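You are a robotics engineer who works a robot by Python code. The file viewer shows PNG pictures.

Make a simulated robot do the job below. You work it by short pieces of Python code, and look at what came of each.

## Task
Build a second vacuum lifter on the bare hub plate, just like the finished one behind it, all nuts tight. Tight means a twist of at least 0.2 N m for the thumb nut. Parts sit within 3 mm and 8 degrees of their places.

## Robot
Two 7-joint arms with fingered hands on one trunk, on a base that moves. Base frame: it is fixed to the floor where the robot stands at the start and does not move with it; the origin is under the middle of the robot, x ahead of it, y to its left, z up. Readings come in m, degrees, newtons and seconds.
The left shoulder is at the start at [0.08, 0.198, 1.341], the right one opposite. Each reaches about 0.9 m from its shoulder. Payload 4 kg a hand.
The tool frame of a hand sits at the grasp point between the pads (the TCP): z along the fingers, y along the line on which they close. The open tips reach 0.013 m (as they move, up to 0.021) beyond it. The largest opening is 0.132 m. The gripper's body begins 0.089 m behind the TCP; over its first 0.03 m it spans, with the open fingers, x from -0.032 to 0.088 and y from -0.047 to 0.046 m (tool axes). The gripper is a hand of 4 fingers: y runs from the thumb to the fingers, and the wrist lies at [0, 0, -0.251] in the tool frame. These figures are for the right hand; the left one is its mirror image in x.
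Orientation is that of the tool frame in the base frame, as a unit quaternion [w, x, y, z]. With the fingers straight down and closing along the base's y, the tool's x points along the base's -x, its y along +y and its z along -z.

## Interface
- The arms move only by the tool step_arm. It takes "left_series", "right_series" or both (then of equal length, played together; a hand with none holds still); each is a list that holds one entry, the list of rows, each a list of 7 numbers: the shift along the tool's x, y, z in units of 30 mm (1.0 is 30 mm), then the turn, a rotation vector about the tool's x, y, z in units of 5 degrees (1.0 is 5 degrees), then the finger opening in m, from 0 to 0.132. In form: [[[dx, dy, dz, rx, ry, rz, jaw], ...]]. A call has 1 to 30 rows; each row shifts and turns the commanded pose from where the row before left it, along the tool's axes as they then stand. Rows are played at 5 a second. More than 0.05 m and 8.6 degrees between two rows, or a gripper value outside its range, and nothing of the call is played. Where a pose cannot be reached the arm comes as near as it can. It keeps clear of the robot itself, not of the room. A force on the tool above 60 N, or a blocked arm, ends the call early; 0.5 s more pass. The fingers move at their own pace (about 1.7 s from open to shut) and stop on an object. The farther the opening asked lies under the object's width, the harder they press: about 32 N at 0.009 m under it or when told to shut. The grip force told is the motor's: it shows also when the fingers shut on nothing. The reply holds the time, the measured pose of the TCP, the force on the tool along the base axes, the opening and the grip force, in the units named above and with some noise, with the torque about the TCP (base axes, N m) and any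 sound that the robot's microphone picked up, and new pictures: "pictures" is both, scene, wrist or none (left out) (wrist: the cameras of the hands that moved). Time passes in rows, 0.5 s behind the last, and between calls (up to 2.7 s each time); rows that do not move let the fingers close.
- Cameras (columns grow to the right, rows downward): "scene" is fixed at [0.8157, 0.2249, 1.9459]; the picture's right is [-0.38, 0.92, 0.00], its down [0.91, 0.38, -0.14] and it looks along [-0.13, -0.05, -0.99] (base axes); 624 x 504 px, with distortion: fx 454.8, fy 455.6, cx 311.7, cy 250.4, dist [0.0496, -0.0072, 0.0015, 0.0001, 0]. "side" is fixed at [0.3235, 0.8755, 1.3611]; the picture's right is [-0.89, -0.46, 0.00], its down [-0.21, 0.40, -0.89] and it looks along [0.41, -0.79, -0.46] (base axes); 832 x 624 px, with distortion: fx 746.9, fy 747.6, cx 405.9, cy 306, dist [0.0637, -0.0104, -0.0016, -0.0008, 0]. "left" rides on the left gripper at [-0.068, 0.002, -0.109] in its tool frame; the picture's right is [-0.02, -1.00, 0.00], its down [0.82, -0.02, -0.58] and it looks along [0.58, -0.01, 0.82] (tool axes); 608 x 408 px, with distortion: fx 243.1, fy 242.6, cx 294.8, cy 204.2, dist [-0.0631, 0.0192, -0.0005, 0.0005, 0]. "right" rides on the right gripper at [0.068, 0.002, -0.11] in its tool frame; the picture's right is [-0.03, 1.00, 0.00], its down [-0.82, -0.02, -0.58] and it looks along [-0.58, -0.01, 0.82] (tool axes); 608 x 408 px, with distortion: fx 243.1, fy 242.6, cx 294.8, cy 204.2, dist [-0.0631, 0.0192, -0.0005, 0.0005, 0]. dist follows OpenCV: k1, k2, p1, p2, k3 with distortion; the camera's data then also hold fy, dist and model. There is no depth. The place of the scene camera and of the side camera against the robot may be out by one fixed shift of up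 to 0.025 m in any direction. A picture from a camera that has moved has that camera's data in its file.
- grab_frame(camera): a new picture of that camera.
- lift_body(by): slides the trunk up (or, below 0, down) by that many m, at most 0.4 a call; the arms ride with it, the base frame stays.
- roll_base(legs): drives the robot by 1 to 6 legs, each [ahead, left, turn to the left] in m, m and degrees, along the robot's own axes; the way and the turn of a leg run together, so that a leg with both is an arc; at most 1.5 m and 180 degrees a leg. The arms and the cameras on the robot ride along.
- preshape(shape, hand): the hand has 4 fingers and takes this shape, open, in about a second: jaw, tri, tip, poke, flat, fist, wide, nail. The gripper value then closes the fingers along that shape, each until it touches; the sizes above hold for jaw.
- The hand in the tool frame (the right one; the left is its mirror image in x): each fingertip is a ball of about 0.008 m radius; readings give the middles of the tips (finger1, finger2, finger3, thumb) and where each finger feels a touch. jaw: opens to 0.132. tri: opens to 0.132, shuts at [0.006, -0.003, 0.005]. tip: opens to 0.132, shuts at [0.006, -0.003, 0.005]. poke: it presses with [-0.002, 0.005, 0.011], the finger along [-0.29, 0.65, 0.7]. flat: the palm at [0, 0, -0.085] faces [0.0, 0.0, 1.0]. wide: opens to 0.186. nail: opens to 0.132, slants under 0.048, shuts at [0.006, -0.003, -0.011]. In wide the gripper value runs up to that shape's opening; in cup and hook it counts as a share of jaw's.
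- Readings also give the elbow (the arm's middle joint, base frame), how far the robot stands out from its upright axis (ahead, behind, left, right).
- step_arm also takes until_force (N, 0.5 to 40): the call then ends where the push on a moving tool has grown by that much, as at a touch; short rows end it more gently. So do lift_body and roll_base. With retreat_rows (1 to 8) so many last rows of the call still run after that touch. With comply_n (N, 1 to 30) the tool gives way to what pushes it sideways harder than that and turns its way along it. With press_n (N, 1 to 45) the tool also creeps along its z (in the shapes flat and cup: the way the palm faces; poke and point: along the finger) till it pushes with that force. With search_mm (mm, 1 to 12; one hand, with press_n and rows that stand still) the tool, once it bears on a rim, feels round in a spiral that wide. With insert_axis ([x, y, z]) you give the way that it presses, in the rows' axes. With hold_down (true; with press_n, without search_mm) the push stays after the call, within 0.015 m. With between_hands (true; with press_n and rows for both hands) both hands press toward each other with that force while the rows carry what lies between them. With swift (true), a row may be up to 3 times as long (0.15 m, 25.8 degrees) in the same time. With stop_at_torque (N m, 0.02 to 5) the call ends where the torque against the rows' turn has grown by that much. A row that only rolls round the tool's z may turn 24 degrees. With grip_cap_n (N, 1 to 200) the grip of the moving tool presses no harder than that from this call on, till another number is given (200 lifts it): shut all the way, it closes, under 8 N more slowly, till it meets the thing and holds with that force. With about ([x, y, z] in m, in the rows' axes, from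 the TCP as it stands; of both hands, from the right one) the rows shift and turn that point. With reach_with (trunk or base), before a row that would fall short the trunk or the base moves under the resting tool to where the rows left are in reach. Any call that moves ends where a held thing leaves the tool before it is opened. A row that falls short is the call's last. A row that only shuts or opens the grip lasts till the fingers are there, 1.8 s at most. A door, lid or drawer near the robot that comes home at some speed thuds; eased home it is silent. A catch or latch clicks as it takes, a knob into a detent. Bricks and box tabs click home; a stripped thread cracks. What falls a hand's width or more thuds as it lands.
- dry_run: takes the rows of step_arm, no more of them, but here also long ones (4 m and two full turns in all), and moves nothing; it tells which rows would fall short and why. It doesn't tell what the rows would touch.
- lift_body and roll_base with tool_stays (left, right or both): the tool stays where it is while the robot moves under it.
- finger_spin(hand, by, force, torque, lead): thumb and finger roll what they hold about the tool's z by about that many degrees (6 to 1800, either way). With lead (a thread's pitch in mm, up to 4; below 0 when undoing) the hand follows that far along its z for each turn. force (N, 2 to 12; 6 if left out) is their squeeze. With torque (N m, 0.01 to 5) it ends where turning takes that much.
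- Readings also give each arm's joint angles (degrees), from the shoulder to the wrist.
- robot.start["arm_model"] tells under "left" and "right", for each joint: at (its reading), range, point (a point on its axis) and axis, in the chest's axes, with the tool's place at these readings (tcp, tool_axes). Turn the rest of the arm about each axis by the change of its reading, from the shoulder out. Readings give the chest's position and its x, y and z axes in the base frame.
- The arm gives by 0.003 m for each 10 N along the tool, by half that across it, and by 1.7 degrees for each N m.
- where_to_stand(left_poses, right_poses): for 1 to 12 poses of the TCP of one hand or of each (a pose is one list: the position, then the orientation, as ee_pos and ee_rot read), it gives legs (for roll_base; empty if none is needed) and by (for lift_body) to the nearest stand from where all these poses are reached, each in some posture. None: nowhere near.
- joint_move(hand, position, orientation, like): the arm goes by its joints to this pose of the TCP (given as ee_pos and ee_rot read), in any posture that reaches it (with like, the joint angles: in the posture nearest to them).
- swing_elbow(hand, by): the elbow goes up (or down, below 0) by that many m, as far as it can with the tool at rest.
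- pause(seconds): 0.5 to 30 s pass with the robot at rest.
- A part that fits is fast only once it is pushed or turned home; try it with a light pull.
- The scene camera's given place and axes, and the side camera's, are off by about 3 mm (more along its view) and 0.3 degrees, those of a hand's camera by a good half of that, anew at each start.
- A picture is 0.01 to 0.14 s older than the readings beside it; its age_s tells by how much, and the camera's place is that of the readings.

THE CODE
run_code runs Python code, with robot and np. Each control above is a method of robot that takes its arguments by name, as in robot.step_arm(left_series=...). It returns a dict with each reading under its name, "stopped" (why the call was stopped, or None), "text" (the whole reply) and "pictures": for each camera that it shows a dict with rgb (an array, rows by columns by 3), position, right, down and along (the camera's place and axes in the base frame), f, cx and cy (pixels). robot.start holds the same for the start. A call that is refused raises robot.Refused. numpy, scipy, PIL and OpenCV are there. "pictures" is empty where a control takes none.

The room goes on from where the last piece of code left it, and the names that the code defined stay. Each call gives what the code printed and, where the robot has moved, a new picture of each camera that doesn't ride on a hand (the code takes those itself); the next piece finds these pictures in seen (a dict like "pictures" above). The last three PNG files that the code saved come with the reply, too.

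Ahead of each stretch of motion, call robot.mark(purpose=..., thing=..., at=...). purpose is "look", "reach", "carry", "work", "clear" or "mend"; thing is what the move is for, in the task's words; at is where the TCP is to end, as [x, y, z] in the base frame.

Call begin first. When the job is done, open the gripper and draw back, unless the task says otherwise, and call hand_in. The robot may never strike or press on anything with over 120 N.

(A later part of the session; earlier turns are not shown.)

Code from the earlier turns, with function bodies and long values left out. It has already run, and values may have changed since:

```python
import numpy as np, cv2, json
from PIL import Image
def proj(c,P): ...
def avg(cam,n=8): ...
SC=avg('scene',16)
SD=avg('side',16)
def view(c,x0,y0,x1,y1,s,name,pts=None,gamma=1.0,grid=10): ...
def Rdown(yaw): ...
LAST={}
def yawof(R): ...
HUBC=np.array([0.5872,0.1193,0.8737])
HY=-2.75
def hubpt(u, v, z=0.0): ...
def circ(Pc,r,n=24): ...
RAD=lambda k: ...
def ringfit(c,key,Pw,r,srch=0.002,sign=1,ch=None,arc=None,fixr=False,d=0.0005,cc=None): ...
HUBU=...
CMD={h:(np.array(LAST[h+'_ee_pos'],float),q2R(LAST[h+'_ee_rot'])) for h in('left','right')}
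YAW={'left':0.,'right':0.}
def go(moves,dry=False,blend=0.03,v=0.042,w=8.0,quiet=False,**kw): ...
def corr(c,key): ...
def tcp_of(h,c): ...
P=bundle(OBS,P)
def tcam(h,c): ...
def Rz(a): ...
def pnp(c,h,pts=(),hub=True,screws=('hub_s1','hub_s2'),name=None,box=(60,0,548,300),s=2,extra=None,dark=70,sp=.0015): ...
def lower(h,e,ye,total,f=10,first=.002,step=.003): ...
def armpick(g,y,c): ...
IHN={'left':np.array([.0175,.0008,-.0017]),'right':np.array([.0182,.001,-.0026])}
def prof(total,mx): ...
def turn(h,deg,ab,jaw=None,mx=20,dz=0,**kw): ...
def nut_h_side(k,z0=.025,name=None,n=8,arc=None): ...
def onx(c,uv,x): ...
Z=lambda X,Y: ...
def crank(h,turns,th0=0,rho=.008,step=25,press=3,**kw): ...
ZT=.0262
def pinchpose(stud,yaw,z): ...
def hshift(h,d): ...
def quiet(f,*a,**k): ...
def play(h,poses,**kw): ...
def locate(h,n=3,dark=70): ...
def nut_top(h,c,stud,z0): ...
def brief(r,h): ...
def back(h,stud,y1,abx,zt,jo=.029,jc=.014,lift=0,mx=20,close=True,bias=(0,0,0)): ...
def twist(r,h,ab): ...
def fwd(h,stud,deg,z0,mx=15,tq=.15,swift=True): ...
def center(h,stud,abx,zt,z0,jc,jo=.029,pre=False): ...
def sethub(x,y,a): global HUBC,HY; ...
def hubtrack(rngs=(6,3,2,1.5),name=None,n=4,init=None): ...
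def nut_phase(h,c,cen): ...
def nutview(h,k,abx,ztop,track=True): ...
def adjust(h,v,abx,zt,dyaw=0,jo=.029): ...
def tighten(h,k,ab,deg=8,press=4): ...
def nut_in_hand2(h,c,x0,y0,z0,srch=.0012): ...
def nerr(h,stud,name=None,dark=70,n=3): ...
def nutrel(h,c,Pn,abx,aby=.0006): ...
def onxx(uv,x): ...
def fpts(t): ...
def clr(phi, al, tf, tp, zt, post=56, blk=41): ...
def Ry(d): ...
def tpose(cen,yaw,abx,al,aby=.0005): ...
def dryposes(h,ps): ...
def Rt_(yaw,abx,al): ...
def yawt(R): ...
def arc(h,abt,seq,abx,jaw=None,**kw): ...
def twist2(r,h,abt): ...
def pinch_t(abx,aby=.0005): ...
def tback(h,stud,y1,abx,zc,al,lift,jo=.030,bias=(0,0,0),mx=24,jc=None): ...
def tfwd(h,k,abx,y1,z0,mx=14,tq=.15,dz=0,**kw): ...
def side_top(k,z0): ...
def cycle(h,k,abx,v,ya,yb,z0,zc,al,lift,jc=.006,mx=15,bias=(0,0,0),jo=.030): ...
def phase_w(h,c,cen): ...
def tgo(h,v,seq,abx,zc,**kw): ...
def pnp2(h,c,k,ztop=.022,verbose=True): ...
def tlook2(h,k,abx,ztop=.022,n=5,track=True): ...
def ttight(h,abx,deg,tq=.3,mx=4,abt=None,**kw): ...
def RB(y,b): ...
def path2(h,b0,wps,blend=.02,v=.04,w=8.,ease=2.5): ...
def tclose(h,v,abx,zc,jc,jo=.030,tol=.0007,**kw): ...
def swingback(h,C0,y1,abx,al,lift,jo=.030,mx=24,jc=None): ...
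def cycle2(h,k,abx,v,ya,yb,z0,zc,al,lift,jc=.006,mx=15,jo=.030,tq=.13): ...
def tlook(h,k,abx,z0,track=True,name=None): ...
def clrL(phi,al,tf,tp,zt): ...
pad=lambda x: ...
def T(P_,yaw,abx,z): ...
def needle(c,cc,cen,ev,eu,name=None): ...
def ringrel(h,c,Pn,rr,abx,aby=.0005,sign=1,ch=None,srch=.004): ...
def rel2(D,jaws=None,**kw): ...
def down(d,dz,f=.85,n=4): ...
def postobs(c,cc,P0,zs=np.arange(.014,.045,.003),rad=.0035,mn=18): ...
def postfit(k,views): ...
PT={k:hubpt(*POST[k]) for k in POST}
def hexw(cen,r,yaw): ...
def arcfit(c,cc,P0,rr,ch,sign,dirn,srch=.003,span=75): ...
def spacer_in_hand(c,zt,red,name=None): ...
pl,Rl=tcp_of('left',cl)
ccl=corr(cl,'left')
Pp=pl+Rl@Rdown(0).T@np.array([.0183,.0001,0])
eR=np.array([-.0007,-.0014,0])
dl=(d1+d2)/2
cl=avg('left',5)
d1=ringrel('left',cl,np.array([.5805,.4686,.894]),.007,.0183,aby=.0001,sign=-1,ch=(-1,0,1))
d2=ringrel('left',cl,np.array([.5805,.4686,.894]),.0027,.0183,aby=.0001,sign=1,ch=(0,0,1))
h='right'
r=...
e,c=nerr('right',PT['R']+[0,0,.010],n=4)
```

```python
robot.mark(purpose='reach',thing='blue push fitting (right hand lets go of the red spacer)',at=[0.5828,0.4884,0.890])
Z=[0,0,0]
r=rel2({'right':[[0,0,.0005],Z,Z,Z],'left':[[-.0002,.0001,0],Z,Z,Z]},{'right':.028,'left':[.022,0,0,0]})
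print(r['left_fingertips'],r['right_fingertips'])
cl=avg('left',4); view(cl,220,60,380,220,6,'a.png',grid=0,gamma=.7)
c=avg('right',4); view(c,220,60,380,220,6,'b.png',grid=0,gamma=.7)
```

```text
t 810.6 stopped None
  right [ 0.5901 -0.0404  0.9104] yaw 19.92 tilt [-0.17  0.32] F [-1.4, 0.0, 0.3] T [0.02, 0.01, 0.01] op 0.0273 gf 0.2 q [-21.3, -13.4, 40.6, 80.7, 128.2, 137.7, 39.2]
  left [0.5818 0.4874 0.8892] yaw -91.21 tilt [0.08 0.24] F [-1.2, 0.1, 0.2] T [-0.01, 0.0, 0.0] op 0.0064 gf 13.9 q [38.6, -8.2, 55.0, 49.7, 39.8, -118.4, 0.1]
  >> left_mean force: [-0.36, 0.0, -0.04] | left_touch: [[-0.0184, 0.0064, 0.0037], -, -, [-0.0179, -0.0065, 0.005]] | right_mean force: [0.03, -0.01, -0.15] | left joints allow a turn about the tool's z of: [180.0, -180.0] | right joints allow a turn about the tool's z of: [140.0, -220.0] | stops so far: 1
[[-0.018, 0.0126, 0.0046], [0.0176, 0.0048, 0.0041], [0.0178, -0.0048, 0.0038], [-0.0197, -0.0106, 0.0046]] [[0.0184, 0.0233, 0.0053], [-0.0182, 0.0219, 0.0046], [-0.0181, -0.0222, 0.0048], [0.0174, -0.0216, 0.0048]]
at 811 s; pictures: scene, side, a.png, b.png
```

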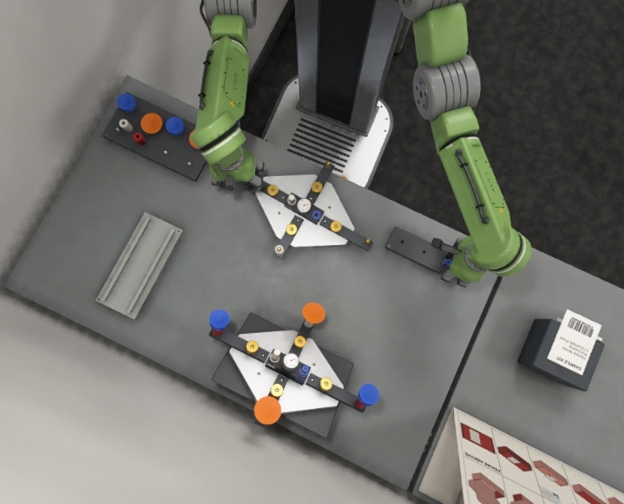

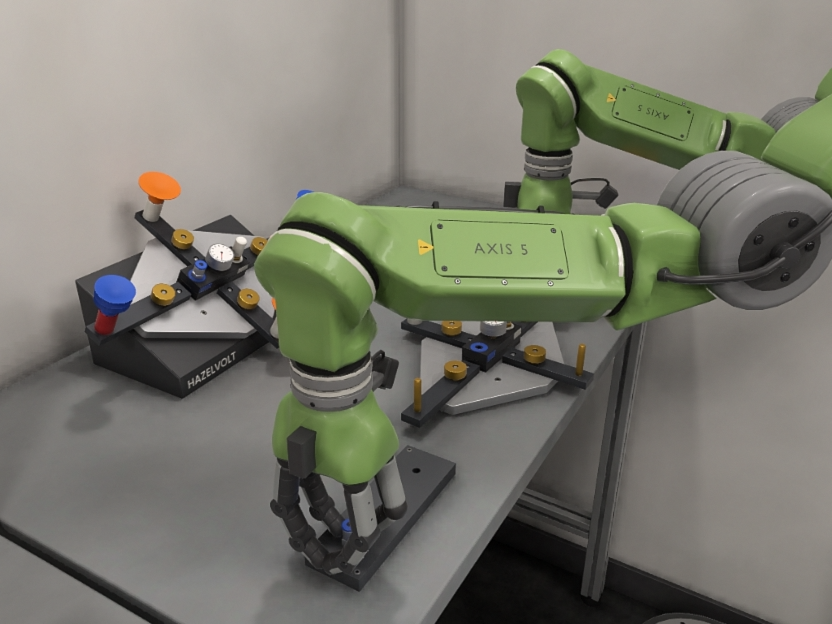

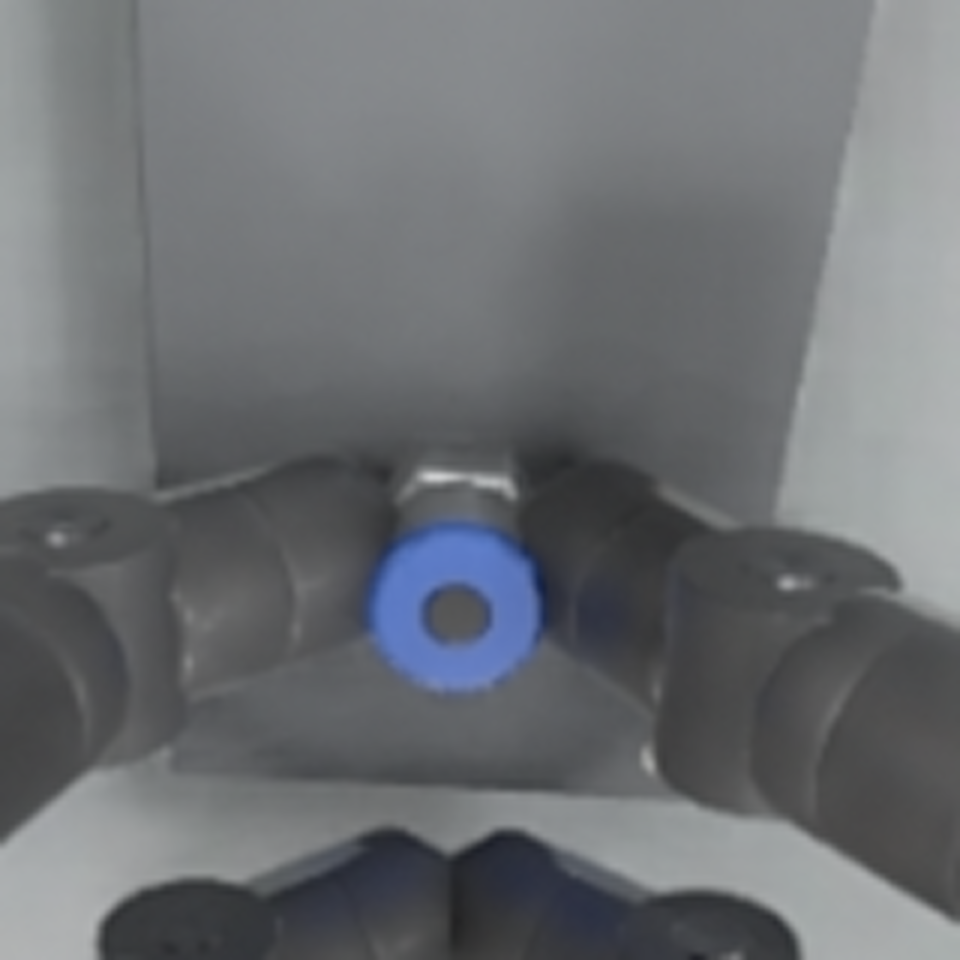

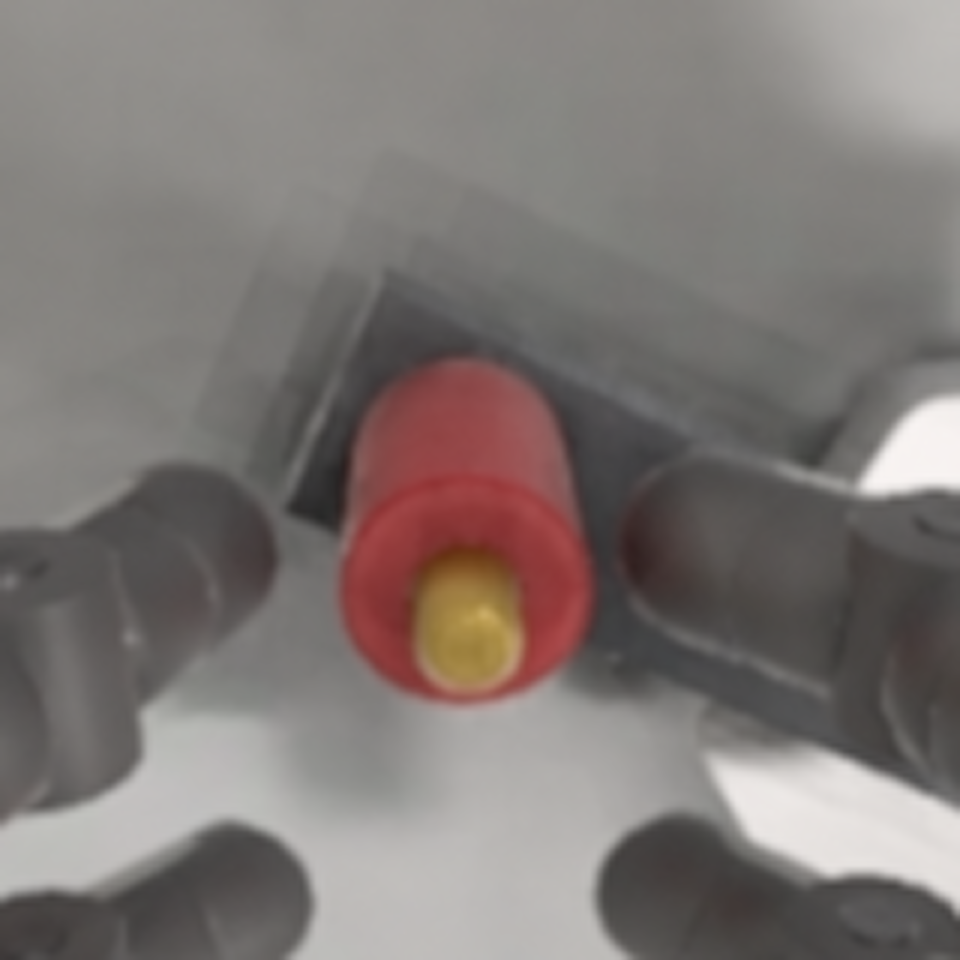

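```python
quiet(pnp,c,'right'); cR_post=c
s_,r_,q=ringfit(c,'right',PT['R']+[0,0,.040],.010,.002,sign=1,ch=(-1,.5,.5),arc=[(90,330)] if False else None); print('spacer top',np.round((s_-PT['R'])*1000,2),r_,q)
tc=tcam('left',cl)
zt=0.894-0.8895
a,ra,qa=ringfit(cl,'left',np.array([.0183,0,zt]),.007,.003,cc=tc,sign=-1,ch=(-1,0,1)); print(np.round(a*1000,2),ra,qa)
a2,ra,qa=ringfit(cl,'left',np.array([.0183,0,zt]),.0027,.003,cc=tc,sign=1,ch=(0,0,1)); print(np.round(a2*1000,2),ra,qa)
FIT0=(a,a2); cl_seat=cl
print(CMD,LAST['left_ee_pos'],LAST['right_ee_pos'],HY)
yawF=-91-4.4
tB=T(P['B_b'],yawF,.0187,0.935)[0]; print(tB)
pL=CMD['left'][0]; pR=CMD['right'][0]
t2=T(P['r2'],12,-.0183,.93)[0]; print(t2)
offL=np.array(LAST['left_ee_pos'])-pL; offR=np.array(LAST['right_ee_pos'])-pR; print(offL,offR)
```

```text
spacer top [ 0.31 -0.31 40.  ] 0.010018217252518736 4.2340240478515625
[17.68  0.59  4.5 ] 0.006951522985109445 5.758185386657715
[17.17  0.53  4.5 ] 0.002744849650549719 7.360975742340088
{'left': (array([0.5814, 0.4854, 0.8892]), array([[ 0.0175,  0.9998,  0.    ],
       [ 0.9998, -0.0175,  0.    ],
       [ 0.    ,  0.    , -1.    ]])), 'right': (array([ 0.5907, -0.0399,  0.9088]), array([[-0.9397, -0.342 ,  0.    ],
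       [-0.342 ,  0.9397,  0.    ],
       [ 0.    ,  0.    , -1.    ]]))} [0.5818, 0.4874, 0.8892] [0.5901, -0.0404, 0.9104] -7.709202625034998
[0.5996 0.169  0.935 ]
[ 0.606  -0.3012  0.93  ]
[0.0004 0.002  0.    ] [-0.0006 -0.0005  0.0016]
at 811 s; pictures: none, as the robot has not moved
```

```python
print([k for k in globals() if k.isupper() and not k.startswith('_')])
for k in ('STUD','POST','NUT','ST'):
    if k in globals(): print(k,globals()[k])
sd=avg('side',6); sc=avg('scene',6)
try:
    S=hubpt(*STUD['L'])
    pts=np.vstack([circ(S+[0,0,z],.0125) for z in (.010,.022)])
    view(sd,420,330,520,410,9,'a.png',pts=proj(corr(SD,'side'),pts),grid=0,gamma=.7)
except Exception as ex: print(ex)
```

```text
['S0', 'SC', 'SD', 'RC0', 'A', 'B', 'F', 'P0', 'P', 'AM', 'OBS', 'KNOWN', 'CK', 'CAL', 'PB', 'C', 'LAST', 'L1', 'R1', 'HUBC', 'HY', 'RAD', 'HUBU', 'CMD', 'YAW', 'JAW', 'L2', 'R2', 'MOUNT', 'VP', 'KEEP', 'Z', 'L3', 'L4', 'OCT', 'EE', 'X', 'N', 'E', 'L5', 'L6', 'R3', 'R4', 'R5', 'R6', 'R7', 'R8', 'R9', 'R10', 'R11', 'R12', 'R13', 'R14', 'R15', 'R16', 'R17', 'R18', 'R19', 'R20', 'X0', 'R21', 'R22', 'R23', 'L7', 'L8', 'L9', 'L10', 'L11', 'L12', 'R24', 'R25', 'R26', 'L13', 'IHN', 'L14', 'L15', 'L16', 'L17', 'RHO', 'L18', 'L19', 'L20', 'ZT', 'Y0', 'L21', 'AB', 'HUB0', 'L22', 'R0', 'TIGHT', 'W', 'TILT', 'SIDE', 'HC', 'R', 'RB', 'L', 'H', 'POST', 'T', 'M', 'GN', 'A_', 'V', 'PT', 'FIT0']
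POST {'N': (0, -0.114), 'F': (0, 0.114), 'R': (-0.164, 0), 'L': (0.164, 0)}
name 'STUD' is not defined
at 811 s; pictures: none, as the robot has not moved
```

```python
print(ZT,HUBU,RAD)
cs=corr(SD,'side')
best=[]
for z in (.018,.020,.022,.024,.026):
    for u in (.078,.085):
        pc,r_,q=ringfit(sc,'scene',hubpt(u,0,z),.012,.005,sign=-1,ch=(1,0,-1),cc=corr(SC,'scene'))
        a=np.radians(HY); print(z,u,np.round(pc,4),'u %.1f'%((pc-HUBC)@[-np.sin(a),np.cos(a),0]*1000),round(r_*1000,1),round(q,1))
S=pc.copy(); S[2]=HUBC[2]
view(sd,420,330,520,410,9,'a.png',pts=proj(cs,np.vstack([circ(S+[0,0,z],.0125) for z in (.010,.022)])),grid=0,gamma=.7)
```

```text
0.0262 {'sR': (-0.0853, 0), 'pR': (-0.0573, 0), 'cR': (-0.017, 0), 'cL': (0.017, 0), 'pL': (0.0573, 0), 'sL': (0.0853, 0), 'sF': (0, 0.058), 'pF': (0, 0.03), 'pN': (0, -0.03), 'sN': (0, -0.058)} <function <lambda> at 0x7fe9195cdbc0>
0.018 0.078 [0.6043 0.2017 0.8923] u 84.8 12.5 2.9
0.018 0.085 [0.6043 0.2017 0.8923] u 84.8 12.5 2.9
0.02 0.078 [0.6047 0.2018 0.8943] u 84.9 12.5 2.9
0.02 0.085 [0.6047 0.2018 0.8943] u 84.9 12.5 2.9
0.022 0.078 [0.6051 0.2018 0.8963] u 85.0 12.5 2.9
0.022 0.085 [0.6051 0.2018 0.8963] u 85.0 12.5 2.9
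0.024 0.078 [0.6055 0.2019 0.8983] u 85.1 12.5 2.9
0.024 0.085 [0.6055 0.2019 0.8983] u 85.1 12.5 2.9
0.026 0.078 [0.6059 0.2019 0.9003] u 85.2 12.4 2.9
0.026 0.085 [0.6059 0.2019 0.9003] u 85.2 12.4 2.9
at 811 s; pictures: a.png
```

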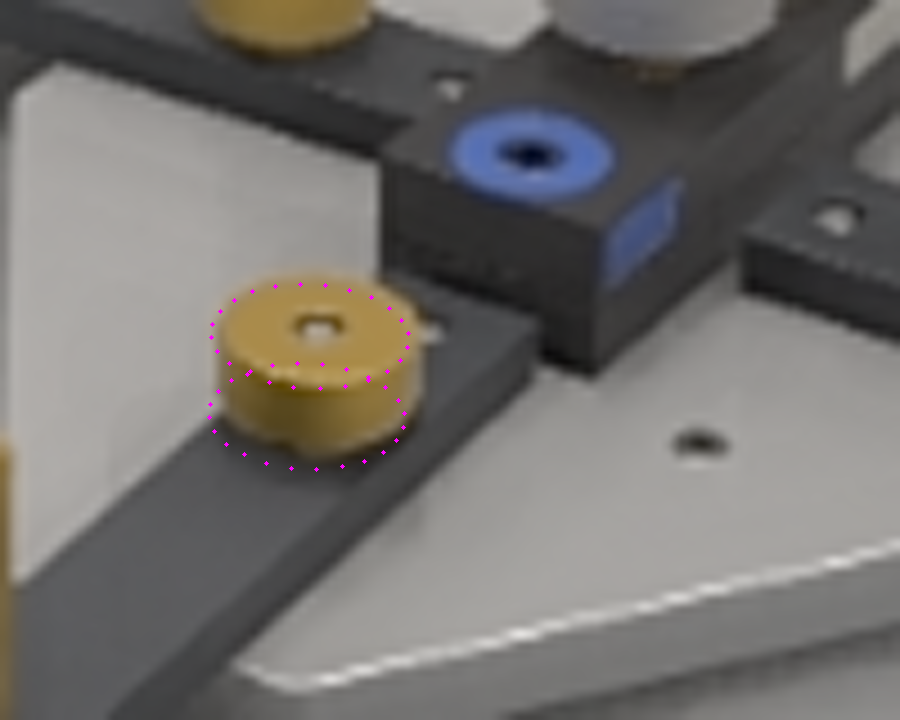

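```python
robot.mark(purpose='carry',thing='blue push fitting to the blue port (right hand reaches for the second red spacer)',at=[0.5996,0.169,0.913])
r=rel2({'left':[[0,0,.002],[0,0,.005],[0,0,.008]],'right':[[0,0,.004],[0,0,.010],[0,0,.014]]})
print(brief(r,'left'))
if not r['stopped'] and r['left_grasp_force']>8:
    pL=CMD['left'][0]; pR=CMD['right'][0]
    tB=T(P['B_b'],yawF,.0178,0.931)[0]-offL*[1,1,0]
    t2=T(P['r2'],12,-.0183,.926)[0]
    mv={'left':[(pL+[0,0,.062],-91,0),(np.r_[tB[:2]+[0,.03],.967],yawF,0),(np.r_[tB[:2],.955],yawF,0),(tB,yawF,0)],
        'right':[(np.r_[pR[:2],.958],20,.028),(np.r_[t2[:2],.953],12,.028),(t2,12,.028)]}
    rd=go(mv,dry=True)
    if 'short' not in rd['text'] or 'no row' in rd['text'].lower(): r=go(mv)
```

```text
t 811.7 stopped None
  left [0.5838 0.4867 0.9051] yaw -91.13 tilt [0.17 0.32] F [-0.6, 0.3, -0.3] T [0.0, -0.03, 0.0] op 0.006 gf 14.3 q [38.4, -9.0, 57.6, 49.8, 41.5, -121.2, 1.9]
  right [ 0.5891 -0.0394  0.9377] yaw 19.92 tilt [-0.08  0.45] F [0.0, 0.4, -0.7] T [0.02, -0.03, 0.01] op 0.0273 gf 0.1 q [-21.4, -15.3, 46.5, 80.2, 123.0, 144.7, 34.1]
  >> left_touch: [[-0.0179, 0.0074, 0.0054], -, -, [-0.0179, -0.0058, 0.0048]] | left joints allow a turn about the tool's z of: [180.0, -180.0] | right joints allow a turn about the tool's z of: [150.0, -220.0] | stops so far: 1
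t 811.7 yaw -91 F [-0.6, 0.3, -0.3] Tz 0.00 gf 14 op 0.0060 
12 rows: every row is in reach
left fingertips at the last pose, as now bent (base frame): [[0.609, 0.149, 0.927], [0.606, 0.185, 0.928], [0.596, 0.186, 0.928], [0.586, 0.15, 0.927]]
right fingertips at the last pose, as now bent (base frame): [[0.582, -0.283, 0.92], [0.618, -0.276, 0.92], [0.627, -0.319, 0.92], [0.592, -0.327, 0.92]]
t 815.2 stopped None
  left [0.6001 0.1672 0.9323] yaw -95.43 tilt [0.17 0.15] F [0.9, 0.0, -0.6] T [0.06, -0.02, 0.01] op 0.006 gf 13.6 q [-7.7, -33.1, 77.3, 56.5, 43.8, -125.1, 46.2]
  right [ 0.6038 -0.302   0.9251] yaw 11.93 tilt [0.08 0.35] F [-0.6, 0.0, -0.4] T [0.03, -0.01, 0.01] op 0.0273 gf 0.0 q [19.2, -15.9, 50.3, 73.4, 127.9, 137.9, 6.5]
  >> left_touch: [[-0.0181, 0.0071, 0.0052], -, -, [-0.0176, -0.0061, 0.0052]] | left joints allow a turn about the tool's z of: [240.0, -130.0] | right joints allow a turn about the tool's z of: [180.0, -190.0] | stops so far: 1
  err mm [1.  1.1 1.3] rows 12
  err mm [-2.2 -0.8 -0.9] rows 12
at 815 s; pictures: scene, side
```

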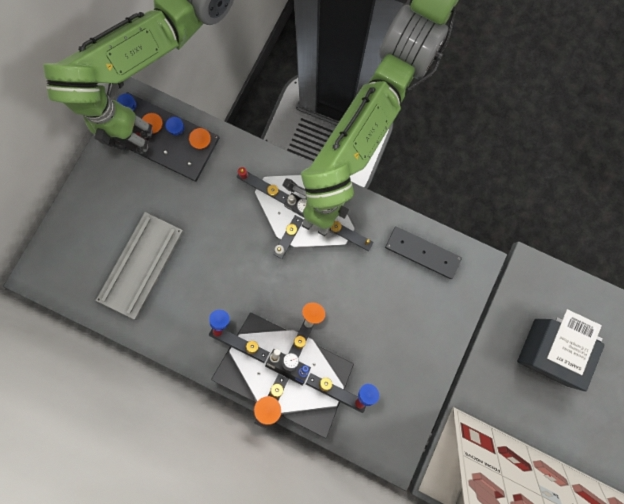

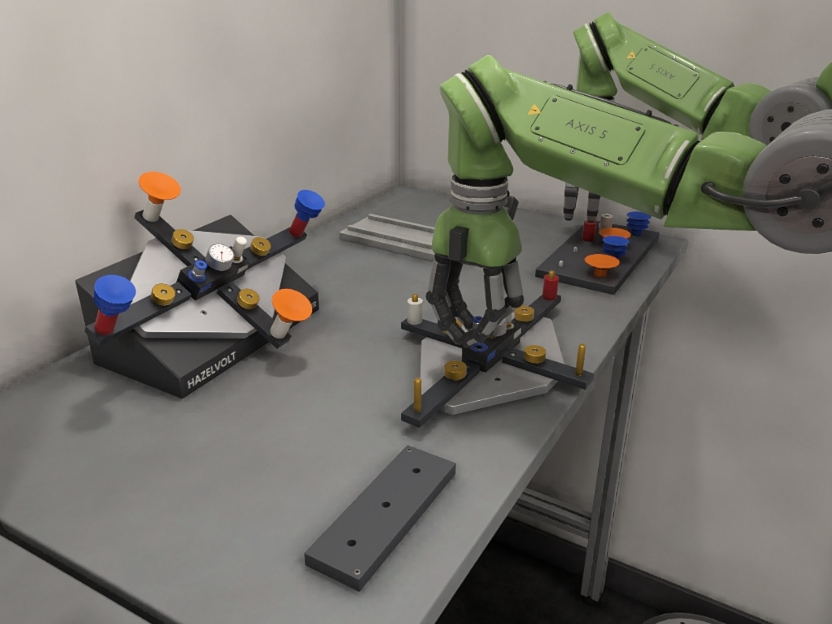

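```python
cl=avg('left',6); tc=tcam('left',cl)
a,ra,qa=ringfit(cl,'left',np.array([.0183,0,zt]),.007,.003,cc=tc,sign=-1,ch=(-1,0,1)); print(np.round(a*1000,2),ra,qa)
a2,ra,qa=ringfit(cl,'left',np.array([.0183,0,zt]),.0027,.003,cc=tc,sign=1,ch=(0,0,1)); print(np.round(a2*1000,2),ra,qa)
IHN['left']=np.array([(a[0]+a2[0])/2,(a[1]+a2[1])/2,zt-.028])
pnp(cl,'left'); p,Rt=tcp_of('left',cl); e=p+Rt@Rdown(0).T@IHN['left']-P['B_b']; print(p,yawof(Rt),np.round(e*1000,2),np.round(Rz(YAW['left']).T@e*1000,2))
ccl=corr(cl,'left')
im1=view(cl,250,90,345,190,7,None,pts=proj(ccl,np.vstack([circ(P['B_b'],.01),circ(P['B_b'],.004)])),grid=0,gamma=.7)
im2=view(cl_seat,250,90,345,190,7,None,grid=0,gamma=.7)
Image.fromarray(np.hstack([im1,im2])).save('a.png')
sd=avg('side',6); view(sd,440,295,520,375,10,'b.png',pts=proj(corr(SD,'side'),circ(P['B_b'],.004)),grid=0,gamma=.7)
c=avg('right',5); d=ringrel('right',c,P['r2'],.0042,-.0183,aby=.001,ch=(1,0,0)); d_=ringrel('right',c,P['r2'],.010,-.0183,aby=.001,sign=-1,ch=(1,-.5,-.5))
view(c,200,40,400,240,4,'c.png',grid=0,gamma=.7)
```

```text
[17.44  0.61  4.5 ] 0.006998211789088578 4.219725131988525
[17.03  0.51  4.5 ] 0.0027667561312748187 5.602587699890137
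pnp d [ 1.2  -0.99  0.66] [-0.02 -0.02  0.06] infl -0.06 edges 46 med 0.04 pts []
[0.6005 0.167  0.9322] -95.34761691291914 [ 1.7  -0.62 10.91] [ 0.45  1.75 10.91]
right at [ 0.5876 -0.3043  0.9049] from pinch mm [  1.69   1.36 -22.07] hand [1.9 1. ] r 4.21 q 4.9
right at [ 0.5875 -0.3045  0.9049] from pinch mm [  1.5    1.21 -22.07] hand [1.7 0.9] r 10.07 q 4.1
at 815 s; pictures: a.png, b.png, c.png
```

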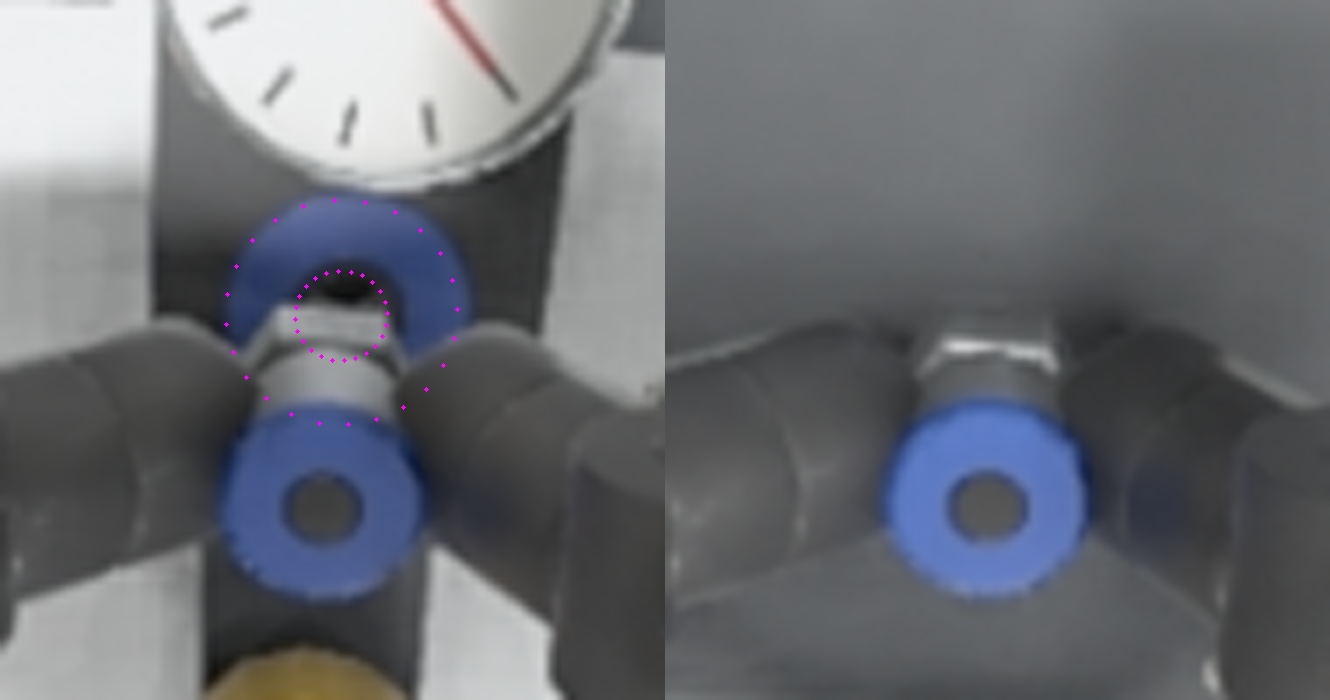

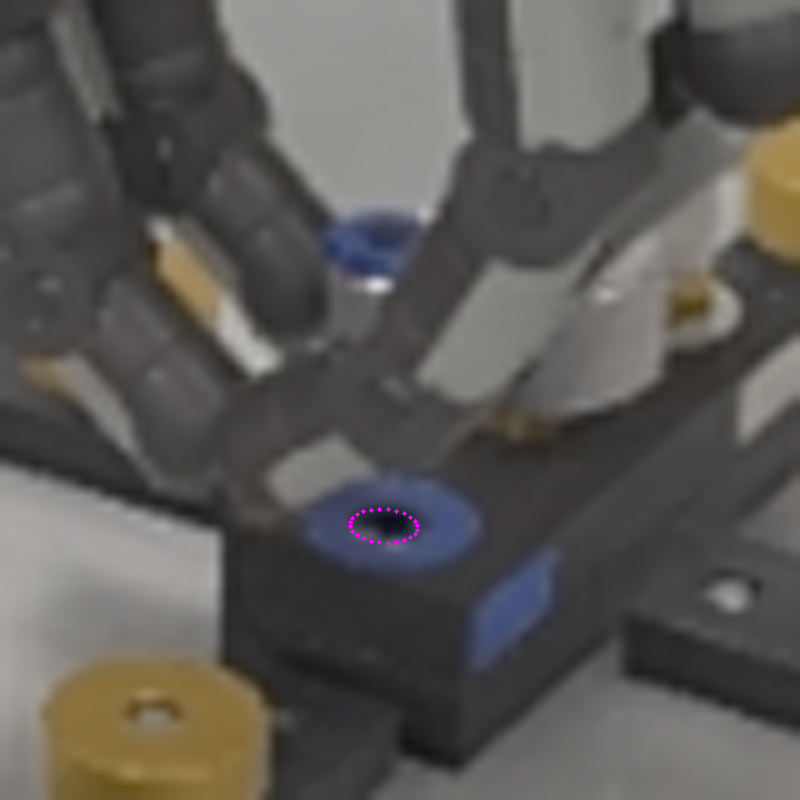

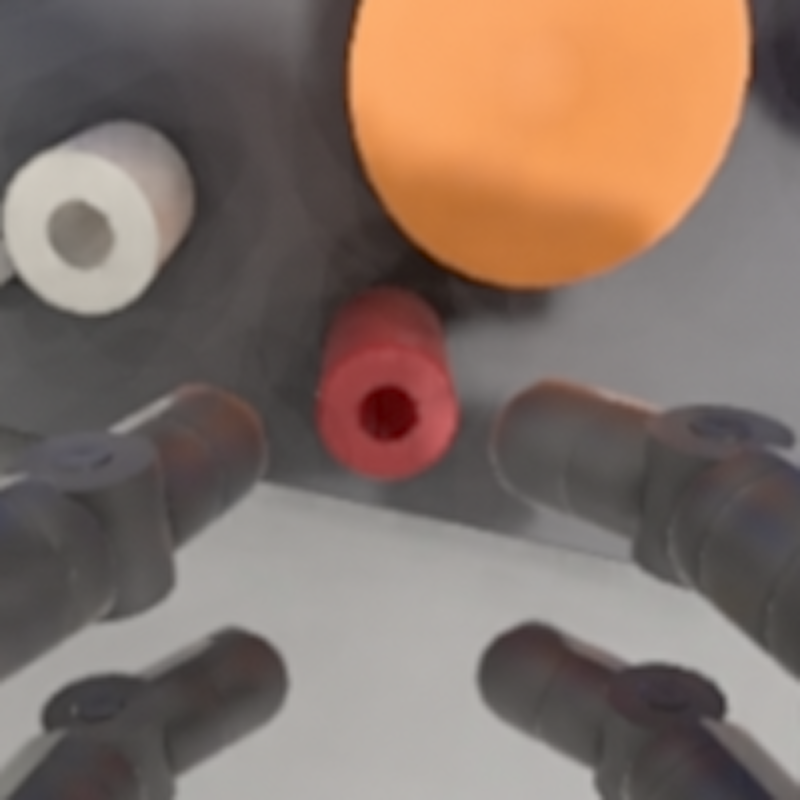

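```python
im1=view(cl,275,120,320,180,15,None,grid=5,gamma=.7); im2=view(cl_seat,275,120,320,180,15,None,grid=5,gamma=.55)
Image.fromarray(np.hstack([im1,im2])).save('a.png')
for nm,c_ in (('now',cl),('seat',cl_seat)):
    print(nm,np.round(c_['rgbf'][128:150,294:299].mean((1,2))).astype(int))
ccl=corr(cl,'left')
for rr,ch,sg,sp in ((.0105,(-1,0,1),-1,85),(.005,(0,0,1),1,75)):
    pc,r_,q=ringfit(cl,'left',P['B_b'],rr,.002,sign=sg,ch=ch,arc=[(-95-sp,-95+sp)]); print(np.round((pc-P['B_b'])*1000,2),r_,q)
# hex model
def hexv(cx,cy,z,af,ang=0): 
    a=np.radians(30+ang+60*np.arange(7)); V=np.c_[cx+af/np.sqrt(3)*np.cos(a),cy+af/np.sqrt(3)*np.sin(a),np.full(7,z)]
    return np.vstack([np.linspace(V[i],V[i+1],5) for i in range(6)])
tc=tcam('left',cl)
for z in (-.0155,-.013,-.0105,-.008): print(z,np.round(proj(tc,[[.0175+.007,.0005,z],[.0175+.008,.0005,z]]),2).tolist())
```

```text
now [ 27  21  15  13  20  53 102 117 119 120  88  84 119 128 127 127 126 126 120  93  70  66]
seat [ 63  61  58  57  58  56  50  54  58  61  86 145  87  65  69  70  70  73  77  71  85 104]
[-0.64 -0.15  0.  ] 0.010464886041674382 3.6763198375701904
[-0.65 -0.25  0.  ] 0.00486656144492318 4.315969944000244
-0.0155 [[295.9, 132.65], [295.96, 130.77]]
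-0.013 [[295.92, 134.27], [295.98, 132.37]]
-0.0105 [[295.94, 135.94], [296.0, 134.02]]
-0.008 [[295.96, 137.67], [296.02, 135.73]]
at 815 s; pictures: a.png
```

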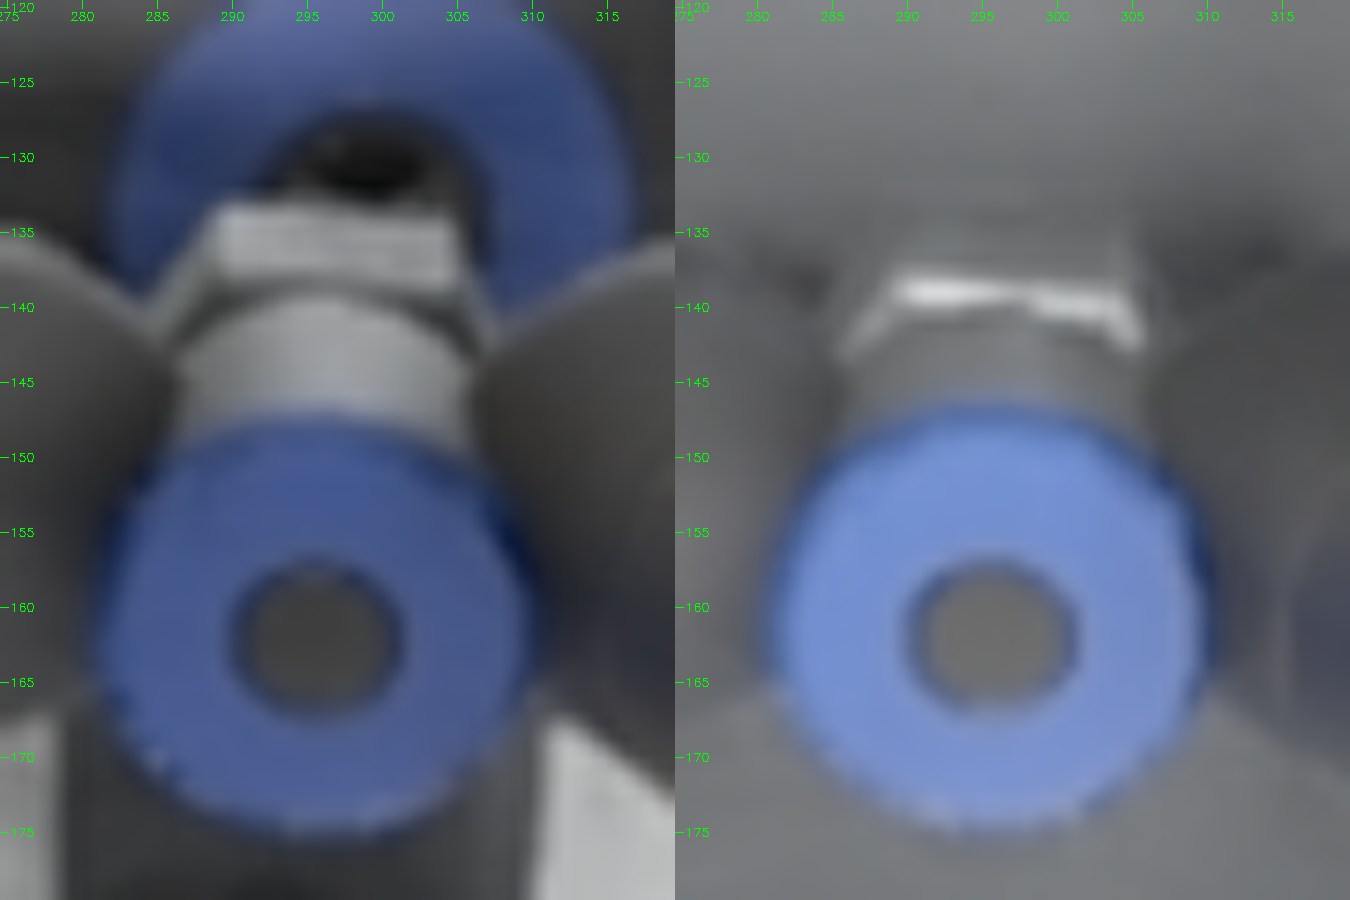

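```python
IHN['left']=np.array([.0173,.00025,zt-.028]); PORT=P['B_b']+[-.00065,-.0002,0]
e=p+Rt@Rdown(0).T@IHN['left']-PORT; print(e)
r=rel2({'left':down(-e,-.0072,f=.85,n=4),'right':down((d+d_)/2,-.0240,f=.85,n=4)},until_force=5)
e,cl=nerr('left',PORT,n=5)
for rr,ch,sg,sp in ((.0105,(-1,0,1),-1,70),):
    pc,r_,q=ringfit(cl,'left',P['B_b'],rr,.002,sign=sg,ch=ch,arc=[(-95-sp,-95+sp)],fixr=True); print('port',np.round((pc-PORT)*1000,2),r_,q)
view(cl,250,90,345,190,8,'a.png',pts=proj(corr(cl,'left'),np.vstack([circ(PORT,.0105),circ(PORT,.0049)])),grid=0,gamma=.7)
c=avg('right',5); d=ringrel('right',c,P['r2'],.0042,-.0183,aby=.001,ch=(1,0,0)); d_=ringrel('right',c,P['r2'],.010,-.0183,aby=.001,sign=-1,ch=(1,-.5,-.5))
view(c,220,60,380,220,5,'c.png',grid=0,gamma=.7)
```

```text
[ 0.002  -0.0005  0.0109]
t 816.7 stopped None
  left [0.5992 0.1685 0.924 ] yaw -95.43 tilt [0.17 0.15] F [-0.5, -0.2, 0.4] T [-0.04, 0.03, -0.02] op 0.006 gf 13.6 q [-7.8, -33.2, 76.4, 56.8, 43.1, -123.8, 45.5]
  right [ 0.6059 -0.2999  0.902 ] yaw 11.82 tilt [0.08 0.35] F [-0.9, -0.4, -0.7] T [-0.04, 0.01, 0.02] op 0.0273 gf 0.1 q [18.9, -14.2, 45.3, 73.7, 131.8, 132.4, 10.7]
  >> left_touch: [[-0.0188, 0.0072, 0.0046], -, -, [-0.0174, -0.0059, 0.0054]] | left joints allow a turn about the tool's z of: [240.0, -130.0] | right joints allow a turn about the tool's z of: [170.0, -190.0] | stops so far: 1
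tcp [0.5984 0.1673 0.9255] yaw -95.3 err mm [-0.07 -0.12  4.24]
port [0.15 0.17 0.  ] 0.0105 3.472529649734497
right at [ 0.5876 -0.3048  0.9049] from pinch mm [ 0.02 -0.88  3.06] hand [-0.2 -0.9] r 4.18 q 5.0
right at [ 0.5875 -0.3049  0.9049] from pinch mm [-0.12 -0.92  3.06] hand [-0.3 -0.9] r 9.93 q 4.1
at 817 s; pictures: scene, side, a.png, c.png
```

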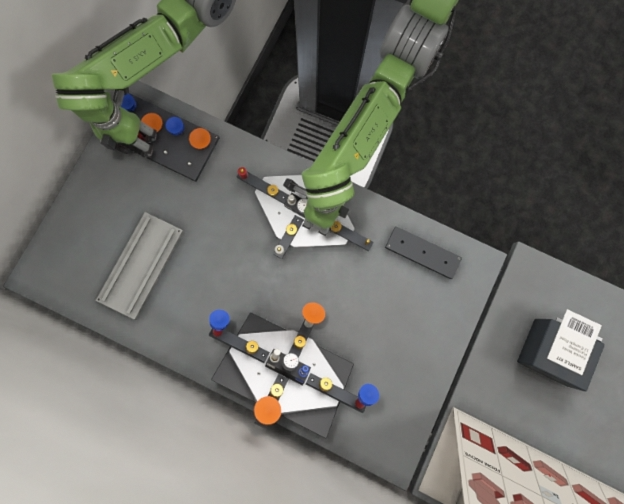

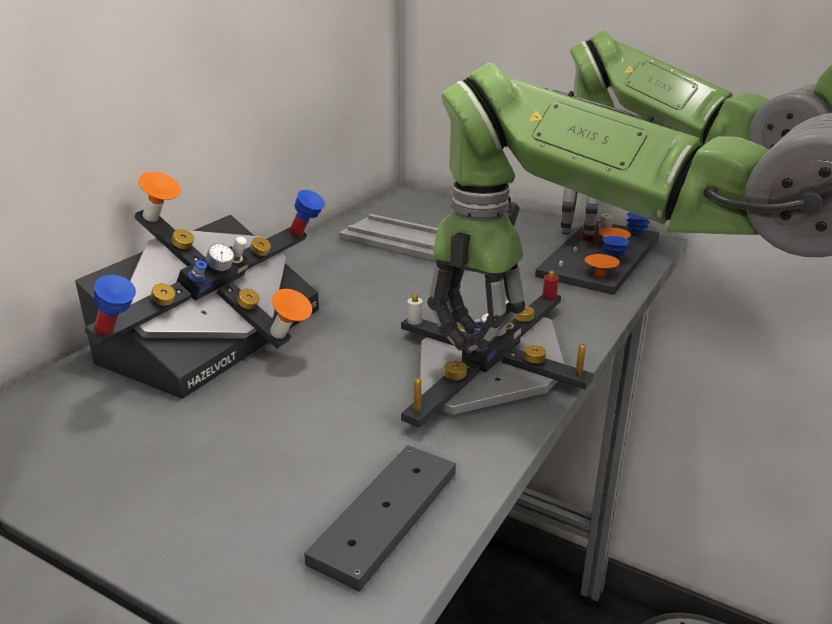

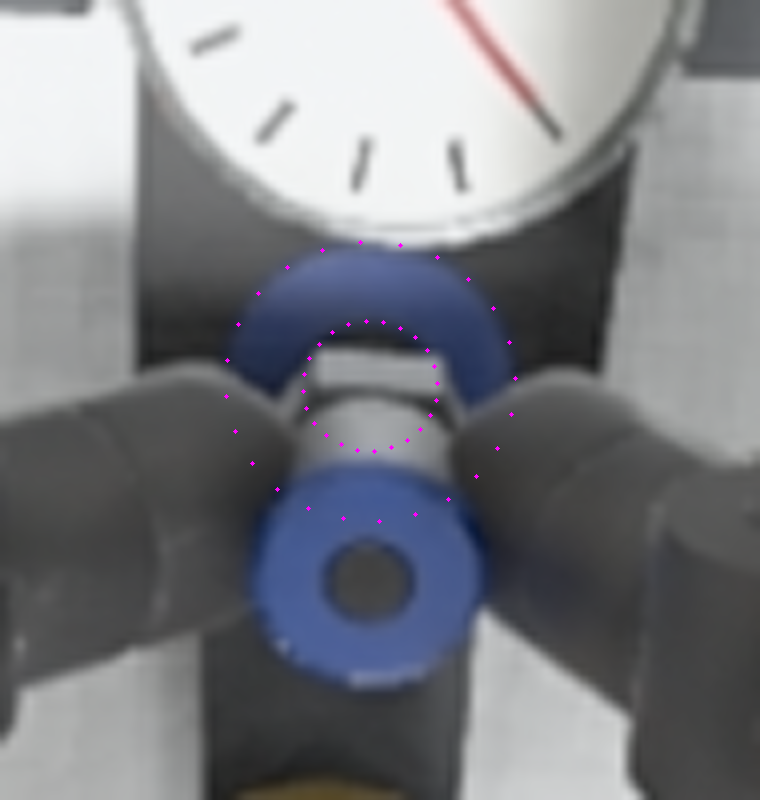

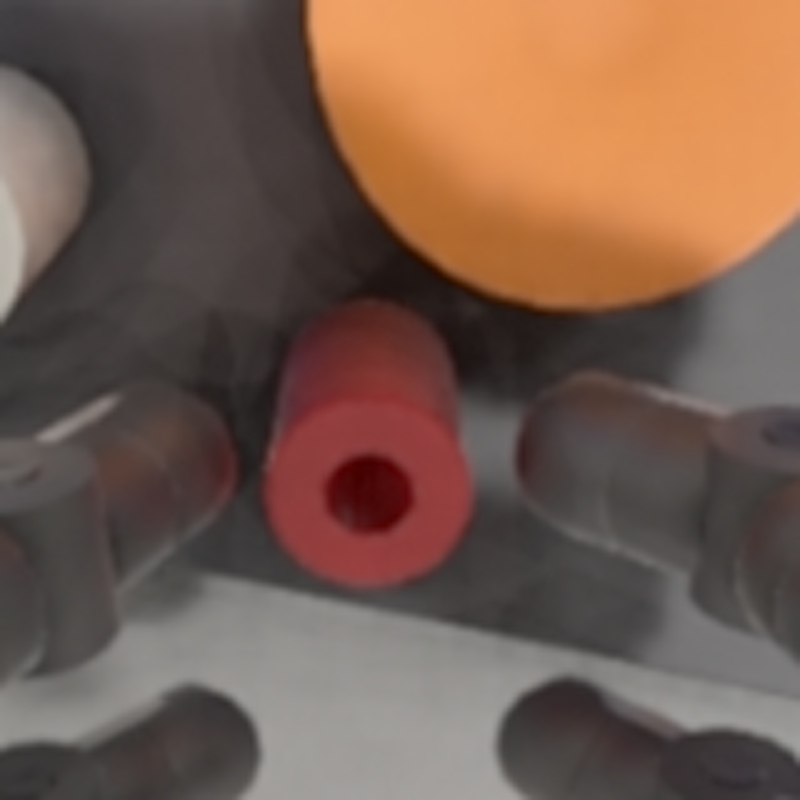

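```python
robot.mark(purpose='carry',thing='blue push fitting into the blue port',at=[0.5992,0.1685,0.912])
h='left'
r=lower(h,np.array([-.0001,-.0002,0]),0,.0135,f=3,first=.001,step=.0025)
e,cl=nerr('left',PORT,n=5)
view(cl,250,90,345,190,8,'a.png',grid=0,gamma=.7)
a,ra,qa=ringfit(cl,'left',np.array([.0183,0,zt]),.007,.003,cc=tcam('left',cl),sign=-1,ch=(-1,0,1)); print(np.round(a*1000,2),ra,qa)
```

```text
t 819.0 stopped stopped in row 7 (left hand): the force on the tool changed by as much as was asked; the commanded pose now lies on the row's line, as far along as the tool got
  left [0.5983 0.1672 0.914 ] yaw -95.43 tilt [0.17 0.15] F [1.4, -1.0, 0.1] T [0.01, 0.03, 0.04] op 0.006 gf 9.8 q [-7.7, -32.7, 74.6, 56.7, 41.8, -121.6, 44.2]
  >> left_touch: [[-0.018, 0.0066, 0.0056], -, -, [-0.0183, -0.0061, 0.0052]] | left joints allow a turn about the tool's z of: [230.0, -130.0] | heard: snap | stops so far: 1 | stopped in row 7 (left hand): the force on the tool changed by as much as was asked; the commanded pose now lies on the row's line, as far along as the tool got
  went down mm 10.0
tcp [0.5982 0.1672 0.9143] yaw -95.3 err mm [-0.22 -0.31 -6.98]
[17.2   0.62  4.5 ] 0.006845454511207271 4.20255184173584
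at 819 s; pictures: scene, side, a.png
```

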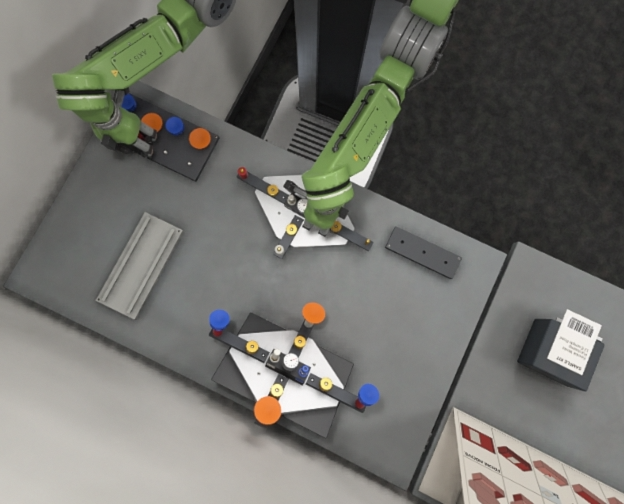

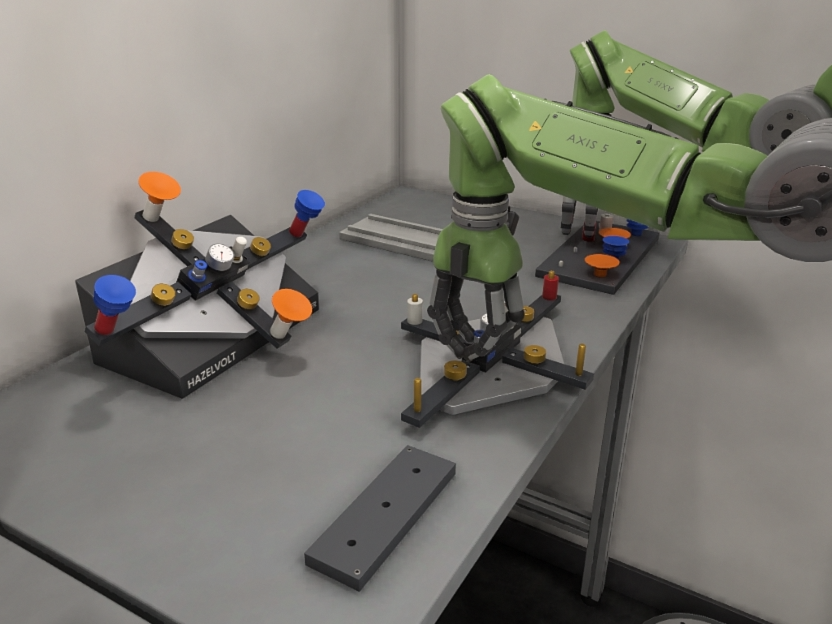

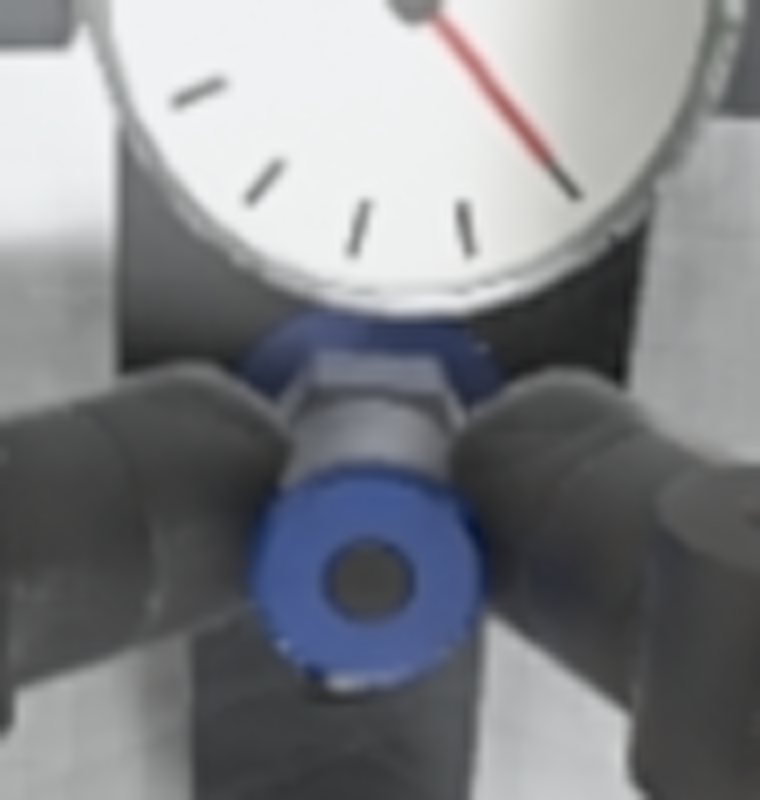

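```python
robot.mark(purpose='reach',thing='second red spacer (left hand lets go of the fitting)',at=[0.6058,-0.3005,0.902])
Z=[0,0,0]
r=rel2({'left':[Z]*5,'right':[[0,-.0005,0],Z,Z,Z,Z]},{'left':.026,'right':[.026,0,0,0,0]})
print(r['left_fingertips'],r['right_fingertips'])
c=avg('right',4); a,b=spacer_in_hand(c,.003,True,'b.png')
e,cl=nerr('left',PORT,n=5); view(cl,250,90,345,190,8,'a.png',grid=0,gamma=.7)
for z in (.042,.043,.044,.045):
    pc,r_,q=ringfit(cl,'left',np.r_[PORT[:2],HUBC[2]+z],.007,.002,sign=-1,ch=(-1,0,1)); print(z,np.round((pc-PORT)*1000,2),r_,q)
```

```text
t 821.7 stopped None
  left [0.598  0.1673 0.9137] yaw -95.43 tilt [0.17 0.15] F [-0.4, -0.1, -0.2] T [-0.02, -0.02, 0.02] op 0.0257 gf 0.0 q [-7.8, -32.7, 74.6, 56.7, 41.8, -121.6, 44.2]
  right [ 0.6052 -0.3009  0.9025] yaw 11.82 tilt [0.08 0.35] F [1.8, -0.3, -0.4] T [0.01, -0.03, -0.03] op 0.0097 gf 12.5 q [18.9, -14.2, 45.4, 73.7, 131.8, 132.4, 10.6]
  >> left_mean force: [-0.11, -0.15, -0.01] | right_mean force: [-0.06, -0.22, 0.01] | right_touch: [[0.0177, 0.0088, 0.0042], -, -, [0.019, -0.0084, 0.005]] | left joints allow a turn about the tool's z of: [230.0, -130.0] | right joints allow a turn about the tool's z of: [170.0, -190.0] | stops so far: 1
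[[-0.0178, 0.021, 0.0041], [0.0187, 0.0214, 0.0052], [0.0184, -0.0202, 0.0053], [-0.0183, -0.021, 0.0053]] [[0.0181, 0.0165, 0.0061], [-0.0182, 0.0052, 0.0036], [-0.0184, -0.0047, 0.0038], [0.0189, -0.0125, 0.0047]]
top [-17.41   1.46   3.  ] 4.19 4.6 bottom [-17.6    1.17 -27.  ] 2.3
tcp [0.5979 0.1673 0.914 ] yaw -95.3 err mm [-0.52 -0.15 -7.28]
0.042 [ 0.1   1.01 18.5 ] 0.006960719437134879 4.699840068817139
0.043 [ 0.05  0.55 19.5 ] 0.00689446358186545 4.724166393280029
0.044 [ 0.02  0.07 20.5 ] 0.006828815405381284 4.74793004989624
0.045 [-0.01 -0.41 21.5 ] 0.006763980865132418 4.772520065307617
at 822 s; pictures: scene, side, b.png, a.png
```

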